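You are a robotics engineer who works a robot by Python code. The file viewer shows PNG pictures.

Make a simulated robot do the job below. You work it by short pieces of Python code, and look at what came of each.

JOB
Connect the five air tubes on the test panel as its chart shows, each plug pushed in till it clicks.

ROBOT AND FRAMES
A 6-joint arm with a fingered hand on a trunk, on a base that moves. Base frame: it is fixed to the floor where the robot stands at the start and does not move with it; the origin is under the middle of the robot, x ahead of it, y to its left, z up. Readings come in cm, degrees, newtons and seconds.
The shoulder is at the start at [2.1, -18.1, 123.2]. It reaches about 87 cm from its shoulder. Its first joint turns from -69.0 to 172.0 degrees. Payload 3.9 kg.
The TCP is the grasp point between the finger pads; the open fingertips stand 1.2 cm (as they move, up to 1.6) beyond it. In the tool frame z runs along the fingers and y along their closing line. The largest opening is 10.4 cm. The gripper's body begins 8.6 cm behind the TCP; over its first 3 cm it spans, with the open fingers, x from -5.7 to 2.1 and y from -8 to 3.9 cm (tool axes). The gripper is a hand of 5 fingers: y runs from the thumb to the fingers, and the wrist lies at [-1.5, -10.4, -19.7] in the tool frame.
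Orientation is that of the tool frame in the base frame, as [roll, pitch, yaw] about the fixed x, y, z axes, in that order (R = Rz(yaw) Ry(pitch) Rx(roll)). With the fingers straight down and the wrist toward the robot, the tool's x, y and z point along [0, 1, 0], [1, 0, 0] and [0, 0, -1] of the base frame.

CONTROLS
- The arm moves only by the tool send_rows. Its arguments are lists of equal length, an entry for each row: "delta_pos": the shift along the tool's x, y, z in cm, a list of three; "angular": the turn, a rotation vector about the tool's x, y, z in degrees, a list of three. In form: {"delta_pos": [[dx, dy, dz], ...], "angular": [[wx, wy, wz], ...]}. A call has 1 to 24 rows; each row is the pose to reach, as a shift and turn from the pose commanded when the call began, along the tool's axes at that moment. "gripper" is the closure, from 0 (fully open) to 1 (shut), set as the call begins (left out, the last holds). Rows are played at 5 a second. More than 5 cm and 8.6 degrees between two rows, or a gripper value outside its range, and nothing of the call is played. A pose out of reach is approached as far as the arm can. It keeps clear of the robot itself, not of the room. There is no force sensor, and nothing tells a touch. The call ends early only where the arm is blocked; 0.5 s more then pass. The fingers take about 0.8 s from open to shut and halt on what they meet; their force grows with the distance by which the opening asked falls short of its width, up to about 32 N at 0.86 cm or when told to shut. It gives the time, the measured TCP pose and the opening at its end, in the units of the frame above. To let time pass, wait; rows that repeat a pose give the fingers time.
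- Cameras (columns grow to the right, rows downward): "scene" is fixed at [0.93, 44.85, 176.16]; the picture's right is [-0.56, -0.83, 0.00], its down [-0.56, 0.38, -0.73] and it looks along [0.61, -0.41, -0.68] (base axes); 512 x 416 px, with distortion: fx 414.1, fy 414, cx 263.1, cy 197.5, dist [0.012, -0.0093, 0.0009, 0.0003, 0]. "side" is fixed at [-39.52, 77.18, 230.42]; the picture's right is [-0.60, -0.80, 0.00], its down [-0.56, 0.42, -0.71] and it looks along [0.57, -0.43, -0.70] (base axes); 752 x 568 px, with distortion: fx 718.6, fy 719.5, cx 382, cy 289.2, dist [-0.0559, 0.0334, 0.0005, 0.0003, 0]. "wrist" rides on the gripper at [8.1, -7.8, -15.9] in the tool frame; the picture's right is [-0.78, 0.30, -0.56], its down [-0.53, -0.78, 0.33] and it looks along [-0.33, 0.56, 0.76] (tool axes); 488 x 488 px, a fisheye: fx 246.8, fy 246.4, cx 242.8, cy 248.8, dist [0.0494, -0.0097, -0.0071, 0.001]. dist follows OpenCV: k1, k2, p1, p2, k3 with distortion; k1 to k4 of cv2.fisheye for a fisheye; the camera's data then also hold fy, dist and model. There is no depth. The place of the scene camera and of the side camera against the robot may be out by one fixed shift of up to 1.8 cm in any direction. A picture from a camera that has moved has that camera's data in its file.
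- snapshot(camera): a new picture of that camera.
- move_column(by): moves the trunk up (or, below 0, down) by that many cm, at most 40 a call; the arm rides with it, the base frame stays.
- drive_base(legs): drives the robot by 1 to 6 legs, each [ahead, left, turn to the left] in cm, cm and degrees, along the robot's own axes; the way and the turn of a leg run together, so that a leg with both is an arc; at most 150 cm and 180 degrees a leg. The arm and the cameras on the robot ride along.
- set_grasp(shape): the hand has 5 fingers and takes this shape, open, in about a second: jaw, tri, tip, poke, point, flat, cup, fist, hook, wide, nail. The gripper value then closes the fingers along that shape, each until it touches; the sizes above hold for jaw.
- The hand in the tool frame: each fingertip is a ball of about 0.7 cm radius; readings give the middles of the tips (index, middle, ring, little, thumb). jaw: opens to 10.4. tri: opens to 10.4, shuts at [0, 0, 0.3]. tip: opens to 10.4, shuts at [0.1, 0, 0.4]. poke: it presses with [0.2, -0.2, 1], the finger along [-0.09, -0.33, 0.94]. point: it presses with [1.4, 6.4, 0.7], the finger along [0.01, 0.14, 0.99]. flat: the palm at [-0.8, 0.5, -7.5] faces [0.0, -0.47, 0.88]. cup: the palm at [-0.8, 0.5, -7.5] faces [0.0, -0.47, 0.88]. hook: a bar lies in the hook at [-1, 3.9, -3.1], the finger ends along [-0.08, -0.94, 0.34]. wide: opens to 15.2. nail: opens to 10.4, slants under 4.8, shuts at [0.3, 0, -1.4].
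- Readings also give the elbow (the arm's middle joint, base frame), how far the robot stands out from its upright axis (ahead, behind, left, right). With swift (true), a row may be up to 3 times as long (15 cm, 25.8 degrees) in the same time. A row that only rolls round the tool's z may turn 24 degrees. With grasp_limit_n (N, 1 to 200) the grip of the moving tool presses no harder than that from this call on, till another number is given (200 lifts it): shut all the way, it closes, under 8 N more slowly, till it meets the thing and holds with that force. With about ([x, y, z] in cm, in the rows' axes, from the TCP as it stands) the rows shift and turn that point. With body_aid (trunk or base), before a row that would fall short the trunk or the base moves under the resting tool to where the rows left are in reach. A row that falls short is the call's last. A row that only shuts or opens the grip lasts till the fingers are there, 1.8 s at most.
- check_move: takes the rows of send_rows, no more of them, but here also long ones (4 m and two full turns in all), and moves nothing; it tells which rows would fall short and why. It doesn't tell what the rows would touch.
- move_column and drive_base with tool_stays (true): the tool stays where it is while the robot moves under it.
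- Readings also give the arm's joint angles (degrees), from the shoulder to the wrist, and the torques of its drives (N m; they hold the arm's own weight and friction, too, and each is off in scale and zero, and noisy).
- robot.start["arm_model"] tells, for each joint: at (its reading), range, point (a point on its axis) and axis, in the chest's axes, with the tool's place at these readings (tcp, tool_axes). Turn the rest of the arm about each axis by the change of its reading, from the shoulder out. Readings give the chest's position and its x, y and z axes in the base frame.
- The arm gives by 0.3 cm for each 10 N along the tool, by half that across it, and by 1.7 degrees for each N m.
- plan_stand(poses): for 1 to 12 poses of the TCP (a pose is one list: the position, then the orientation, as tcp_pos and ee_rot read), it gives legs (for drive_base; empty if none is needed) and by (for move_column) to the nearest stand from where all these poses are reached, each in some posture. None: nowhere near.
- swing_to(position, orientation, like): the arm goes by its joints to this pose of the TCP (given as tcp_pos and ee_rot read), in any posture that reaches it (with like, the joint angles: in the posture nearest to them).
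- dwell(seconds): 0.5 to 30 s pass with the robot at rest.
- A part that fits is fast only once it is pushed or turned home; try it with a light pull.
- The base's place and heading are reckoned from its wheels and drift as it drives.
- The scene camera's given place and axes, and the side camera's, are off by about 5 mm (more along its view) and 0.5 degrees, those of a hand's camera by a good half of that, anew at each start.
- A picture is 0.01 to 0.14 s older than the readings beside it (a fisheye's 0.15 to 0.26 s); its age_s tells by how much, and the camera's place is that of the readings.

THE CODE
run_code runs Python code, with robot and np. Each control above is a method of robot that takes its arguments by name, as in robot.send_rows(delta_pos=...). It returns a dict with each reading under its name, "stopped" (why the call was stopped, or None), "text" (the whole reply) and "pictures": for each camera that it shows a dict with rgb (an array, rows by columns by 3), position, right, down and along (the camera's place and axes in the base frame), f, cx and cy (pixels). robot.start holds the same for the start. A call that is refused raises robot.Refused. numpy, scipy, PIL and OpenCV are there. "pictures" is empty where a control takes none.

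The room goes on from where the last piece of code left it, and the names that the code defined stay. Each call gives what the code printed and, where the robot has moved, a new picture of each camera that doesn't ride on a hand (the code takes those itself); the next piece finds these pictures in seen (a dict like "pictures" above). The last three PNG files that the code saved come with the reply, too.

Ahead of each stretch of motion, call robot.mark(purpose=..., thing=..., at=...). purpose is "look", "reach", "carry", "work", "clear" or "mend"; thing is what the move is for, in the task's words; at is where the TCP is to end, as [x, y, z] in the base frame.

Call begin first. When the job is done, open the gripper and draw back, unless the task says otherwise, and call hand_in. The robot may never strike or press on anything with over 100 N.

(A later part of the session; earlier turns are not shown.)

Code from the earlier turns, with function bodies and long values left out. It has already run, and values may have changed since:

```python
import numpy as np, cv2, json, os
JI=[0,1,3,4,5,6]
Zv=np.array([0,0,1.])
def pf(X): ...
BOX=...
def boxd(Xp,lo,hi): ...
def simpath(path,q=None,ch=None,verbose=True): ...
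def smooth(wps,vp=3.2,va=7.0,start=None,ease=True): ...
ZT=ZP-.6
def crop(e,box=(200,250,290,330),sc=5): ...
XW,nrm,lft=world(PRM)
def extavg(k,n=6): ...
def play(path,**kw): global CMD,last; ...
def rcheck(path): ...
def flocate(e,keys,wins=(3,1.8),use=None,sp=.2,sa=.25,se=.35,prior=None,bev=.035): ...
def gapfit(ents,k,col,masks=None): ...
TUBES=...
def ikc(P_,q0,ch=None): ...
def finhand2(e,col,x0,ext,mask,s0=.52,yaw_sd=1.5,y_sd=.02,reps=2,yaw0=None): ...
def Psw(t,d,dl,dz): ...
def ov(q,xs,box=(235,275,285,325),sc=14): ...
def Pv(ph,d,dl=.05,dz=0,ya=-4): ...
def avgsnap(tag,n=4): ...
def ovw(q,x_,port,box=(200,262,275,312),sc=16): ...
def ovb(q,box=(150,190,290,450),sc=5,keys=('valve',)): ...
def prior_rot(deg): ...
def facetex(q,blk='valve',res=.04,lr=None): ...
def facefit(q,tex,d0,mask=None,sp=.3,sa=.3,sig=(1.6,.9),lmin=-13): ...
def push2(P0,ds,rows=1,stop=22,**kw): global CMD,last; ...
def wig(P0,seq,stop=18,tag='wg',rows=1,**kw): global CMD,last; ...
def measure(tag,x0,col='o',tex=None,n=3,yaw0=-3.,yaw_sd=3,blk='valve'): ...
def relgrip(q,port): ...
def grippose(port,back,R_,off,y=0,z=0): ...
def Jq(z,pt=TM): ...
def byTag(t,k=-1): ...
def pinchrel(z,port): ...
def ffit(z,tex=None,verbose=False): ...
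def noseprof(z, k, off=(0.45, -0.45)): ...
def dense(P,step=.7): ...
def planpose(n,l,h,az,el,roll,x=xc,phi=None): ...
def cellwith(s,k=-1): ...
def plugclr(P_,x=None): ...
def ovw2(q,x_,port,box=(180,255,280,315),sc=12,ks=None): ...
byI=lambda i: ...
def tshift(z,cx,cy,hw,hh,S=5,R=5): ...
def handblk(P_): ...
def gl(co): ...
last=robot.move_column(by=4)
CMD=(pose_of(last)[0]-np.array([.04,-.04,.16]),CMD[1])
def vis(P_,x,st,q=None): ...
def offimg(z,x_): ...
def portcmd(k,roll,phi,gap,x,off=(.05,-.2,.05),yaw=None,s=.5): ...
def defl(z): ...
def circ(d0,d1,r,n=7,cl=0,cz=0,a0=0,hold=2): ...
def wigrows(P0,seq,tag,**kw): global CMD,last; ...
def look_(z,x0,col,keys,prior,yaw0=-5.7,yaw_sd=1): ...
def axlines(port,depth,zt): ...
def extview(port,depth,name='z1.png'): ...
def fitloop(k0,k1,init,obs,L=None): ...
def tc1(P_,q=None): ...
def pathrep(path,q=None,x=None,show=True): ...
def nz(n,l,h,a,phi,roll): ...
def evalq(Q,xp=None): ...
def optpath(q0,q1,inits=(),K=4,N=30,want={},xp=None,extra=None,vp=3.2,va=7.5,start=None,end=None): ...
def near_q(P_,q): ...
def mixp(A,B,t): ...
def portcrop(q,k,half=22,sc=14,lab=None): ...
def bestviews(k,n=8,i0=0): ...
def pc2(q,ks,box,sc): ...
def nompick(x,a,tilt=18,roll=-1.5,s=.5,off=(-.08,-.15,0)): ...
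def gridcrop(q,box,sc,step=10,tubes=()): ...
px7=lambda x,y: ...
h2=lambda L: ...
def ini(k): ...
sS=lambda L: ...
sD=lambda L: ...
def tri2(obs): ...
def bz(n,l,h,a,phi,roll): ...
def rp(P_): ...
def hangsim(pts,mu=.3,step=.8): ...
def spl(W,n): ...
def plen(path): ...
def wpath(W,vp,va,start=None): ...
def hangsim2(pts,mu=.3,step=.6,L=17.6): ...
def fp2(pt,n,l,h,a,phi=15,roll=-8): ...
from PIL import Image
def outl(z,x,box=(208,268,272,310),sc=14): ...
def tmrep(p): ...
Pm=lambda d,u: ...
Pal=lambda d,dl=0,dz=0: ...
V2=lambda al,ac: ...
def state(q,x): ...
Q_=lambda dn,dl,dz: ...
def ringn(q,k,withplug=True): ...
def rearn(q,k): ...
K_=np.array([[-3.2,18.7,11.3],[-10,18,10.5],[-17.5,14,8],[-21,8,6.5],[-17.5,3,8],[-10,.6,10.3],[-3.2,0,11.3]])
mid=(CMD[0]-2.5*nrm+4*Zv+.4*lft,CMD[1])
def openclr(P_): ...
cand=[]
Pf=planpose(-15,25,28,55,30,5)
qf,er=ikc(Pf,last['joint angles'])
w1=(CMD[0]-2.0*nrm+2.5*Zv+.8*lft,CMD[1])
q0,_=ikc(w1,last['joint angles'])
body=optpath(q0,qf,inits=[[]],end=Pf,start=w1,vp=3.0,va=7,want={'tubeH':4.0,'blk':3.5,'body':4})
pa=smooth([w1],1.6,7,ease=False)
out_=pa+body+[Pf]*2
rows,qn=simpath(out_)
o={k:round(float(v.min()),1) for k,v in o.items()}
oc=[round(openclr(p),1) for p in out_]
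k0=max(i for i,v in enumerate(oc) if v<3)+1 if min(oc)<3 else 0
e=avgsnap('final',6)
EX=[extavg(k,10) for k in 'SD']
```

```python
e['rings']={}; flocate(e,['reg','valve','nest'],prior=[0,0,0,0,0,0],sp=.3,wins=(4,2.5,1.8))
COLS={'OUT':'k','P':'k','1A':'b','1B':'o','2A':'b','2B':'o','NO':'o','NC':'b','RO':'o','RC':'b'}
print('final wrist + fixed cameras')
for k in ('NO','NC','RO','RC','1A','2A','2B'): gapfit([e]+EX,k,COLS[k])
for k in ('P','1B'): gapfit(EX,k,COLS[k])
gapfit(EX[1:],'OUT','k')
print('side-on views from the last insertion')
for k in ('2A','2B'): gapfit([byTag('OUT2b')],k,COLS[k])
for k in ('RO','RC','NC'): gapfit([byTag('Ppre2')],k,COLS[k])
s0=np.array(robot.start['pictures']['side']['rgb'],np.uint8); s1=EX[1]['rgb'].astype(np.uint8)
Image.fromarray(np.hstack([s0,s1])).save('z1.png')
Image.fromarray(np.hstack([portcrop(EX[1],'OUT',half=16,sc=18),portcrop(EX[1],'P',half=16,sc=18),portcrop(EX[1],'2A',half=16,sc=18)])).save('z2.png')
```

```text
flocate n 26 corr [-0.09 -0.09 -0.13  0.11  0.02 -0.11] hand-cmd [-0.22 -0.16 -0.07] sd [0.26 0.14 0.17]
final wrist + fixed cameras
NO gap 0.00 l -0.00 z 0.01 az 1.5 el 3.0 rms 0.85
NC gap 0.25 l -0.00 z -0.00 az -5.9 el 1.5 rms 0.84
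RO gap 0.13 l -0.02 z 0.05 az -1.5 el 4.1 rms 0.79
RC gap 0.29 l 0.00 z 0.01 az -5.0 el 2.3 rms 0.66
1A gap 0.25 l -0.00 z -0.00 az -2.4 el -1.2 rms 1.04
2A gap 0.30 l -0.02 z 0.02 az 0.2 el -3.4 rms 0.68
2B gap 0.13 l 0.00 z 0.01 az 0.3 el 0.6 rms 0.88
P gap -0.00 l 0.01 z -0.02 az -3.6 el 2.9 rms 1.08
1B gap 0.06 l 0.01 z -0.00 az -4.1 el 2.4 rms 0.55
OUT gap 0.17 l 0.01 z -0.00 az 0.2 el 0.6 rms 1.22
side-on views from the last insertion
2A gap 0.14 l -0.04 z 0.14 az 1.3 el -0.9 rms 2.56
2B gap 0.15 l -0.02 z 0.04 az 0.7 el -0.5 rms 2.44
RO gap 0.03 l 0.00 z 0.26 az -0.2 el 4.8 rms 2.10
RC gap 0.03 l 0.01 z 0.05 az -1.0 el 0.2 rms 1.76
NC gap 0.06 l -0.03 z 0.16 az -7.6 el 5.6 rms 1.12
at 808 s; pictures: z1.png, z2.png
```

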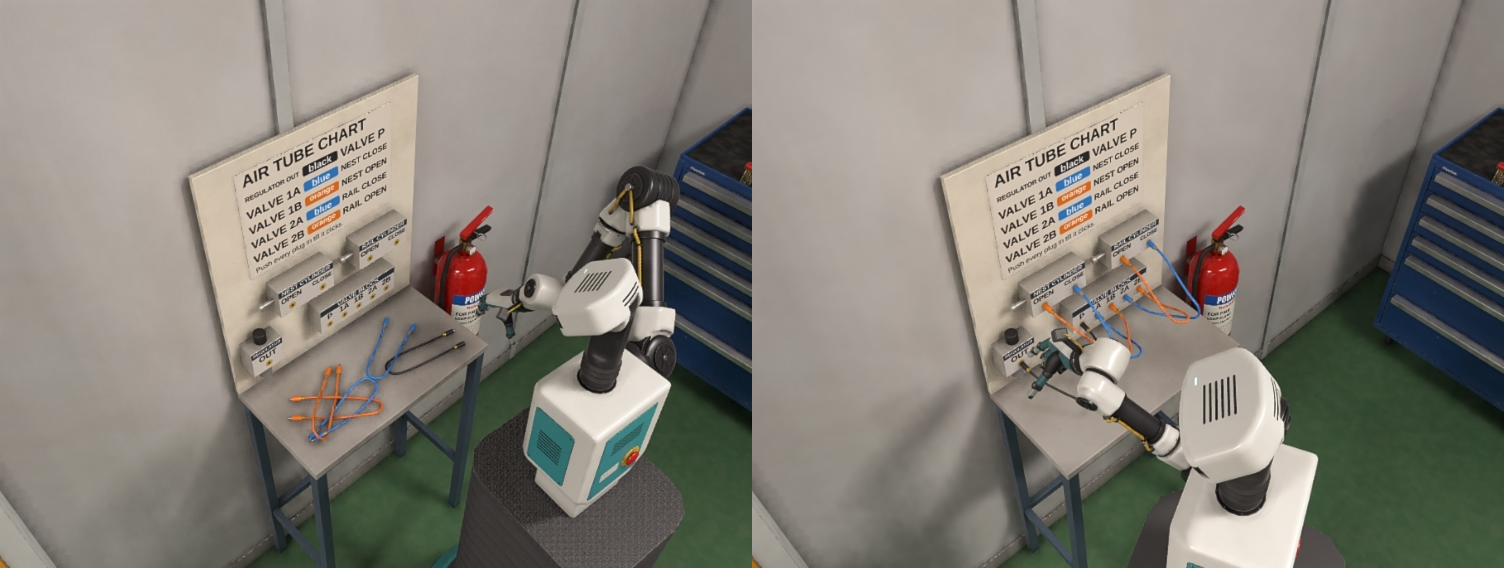

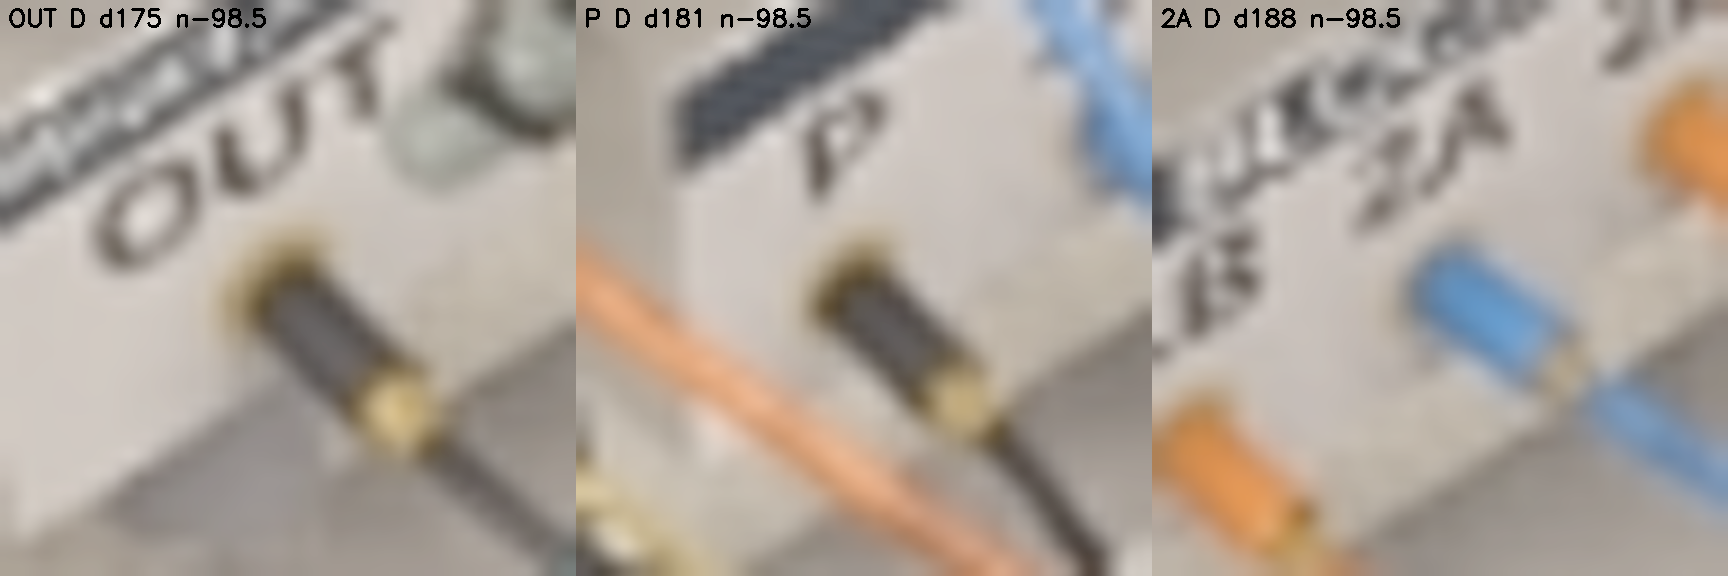

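Request:
hand_in()

```text
Handed in.
```

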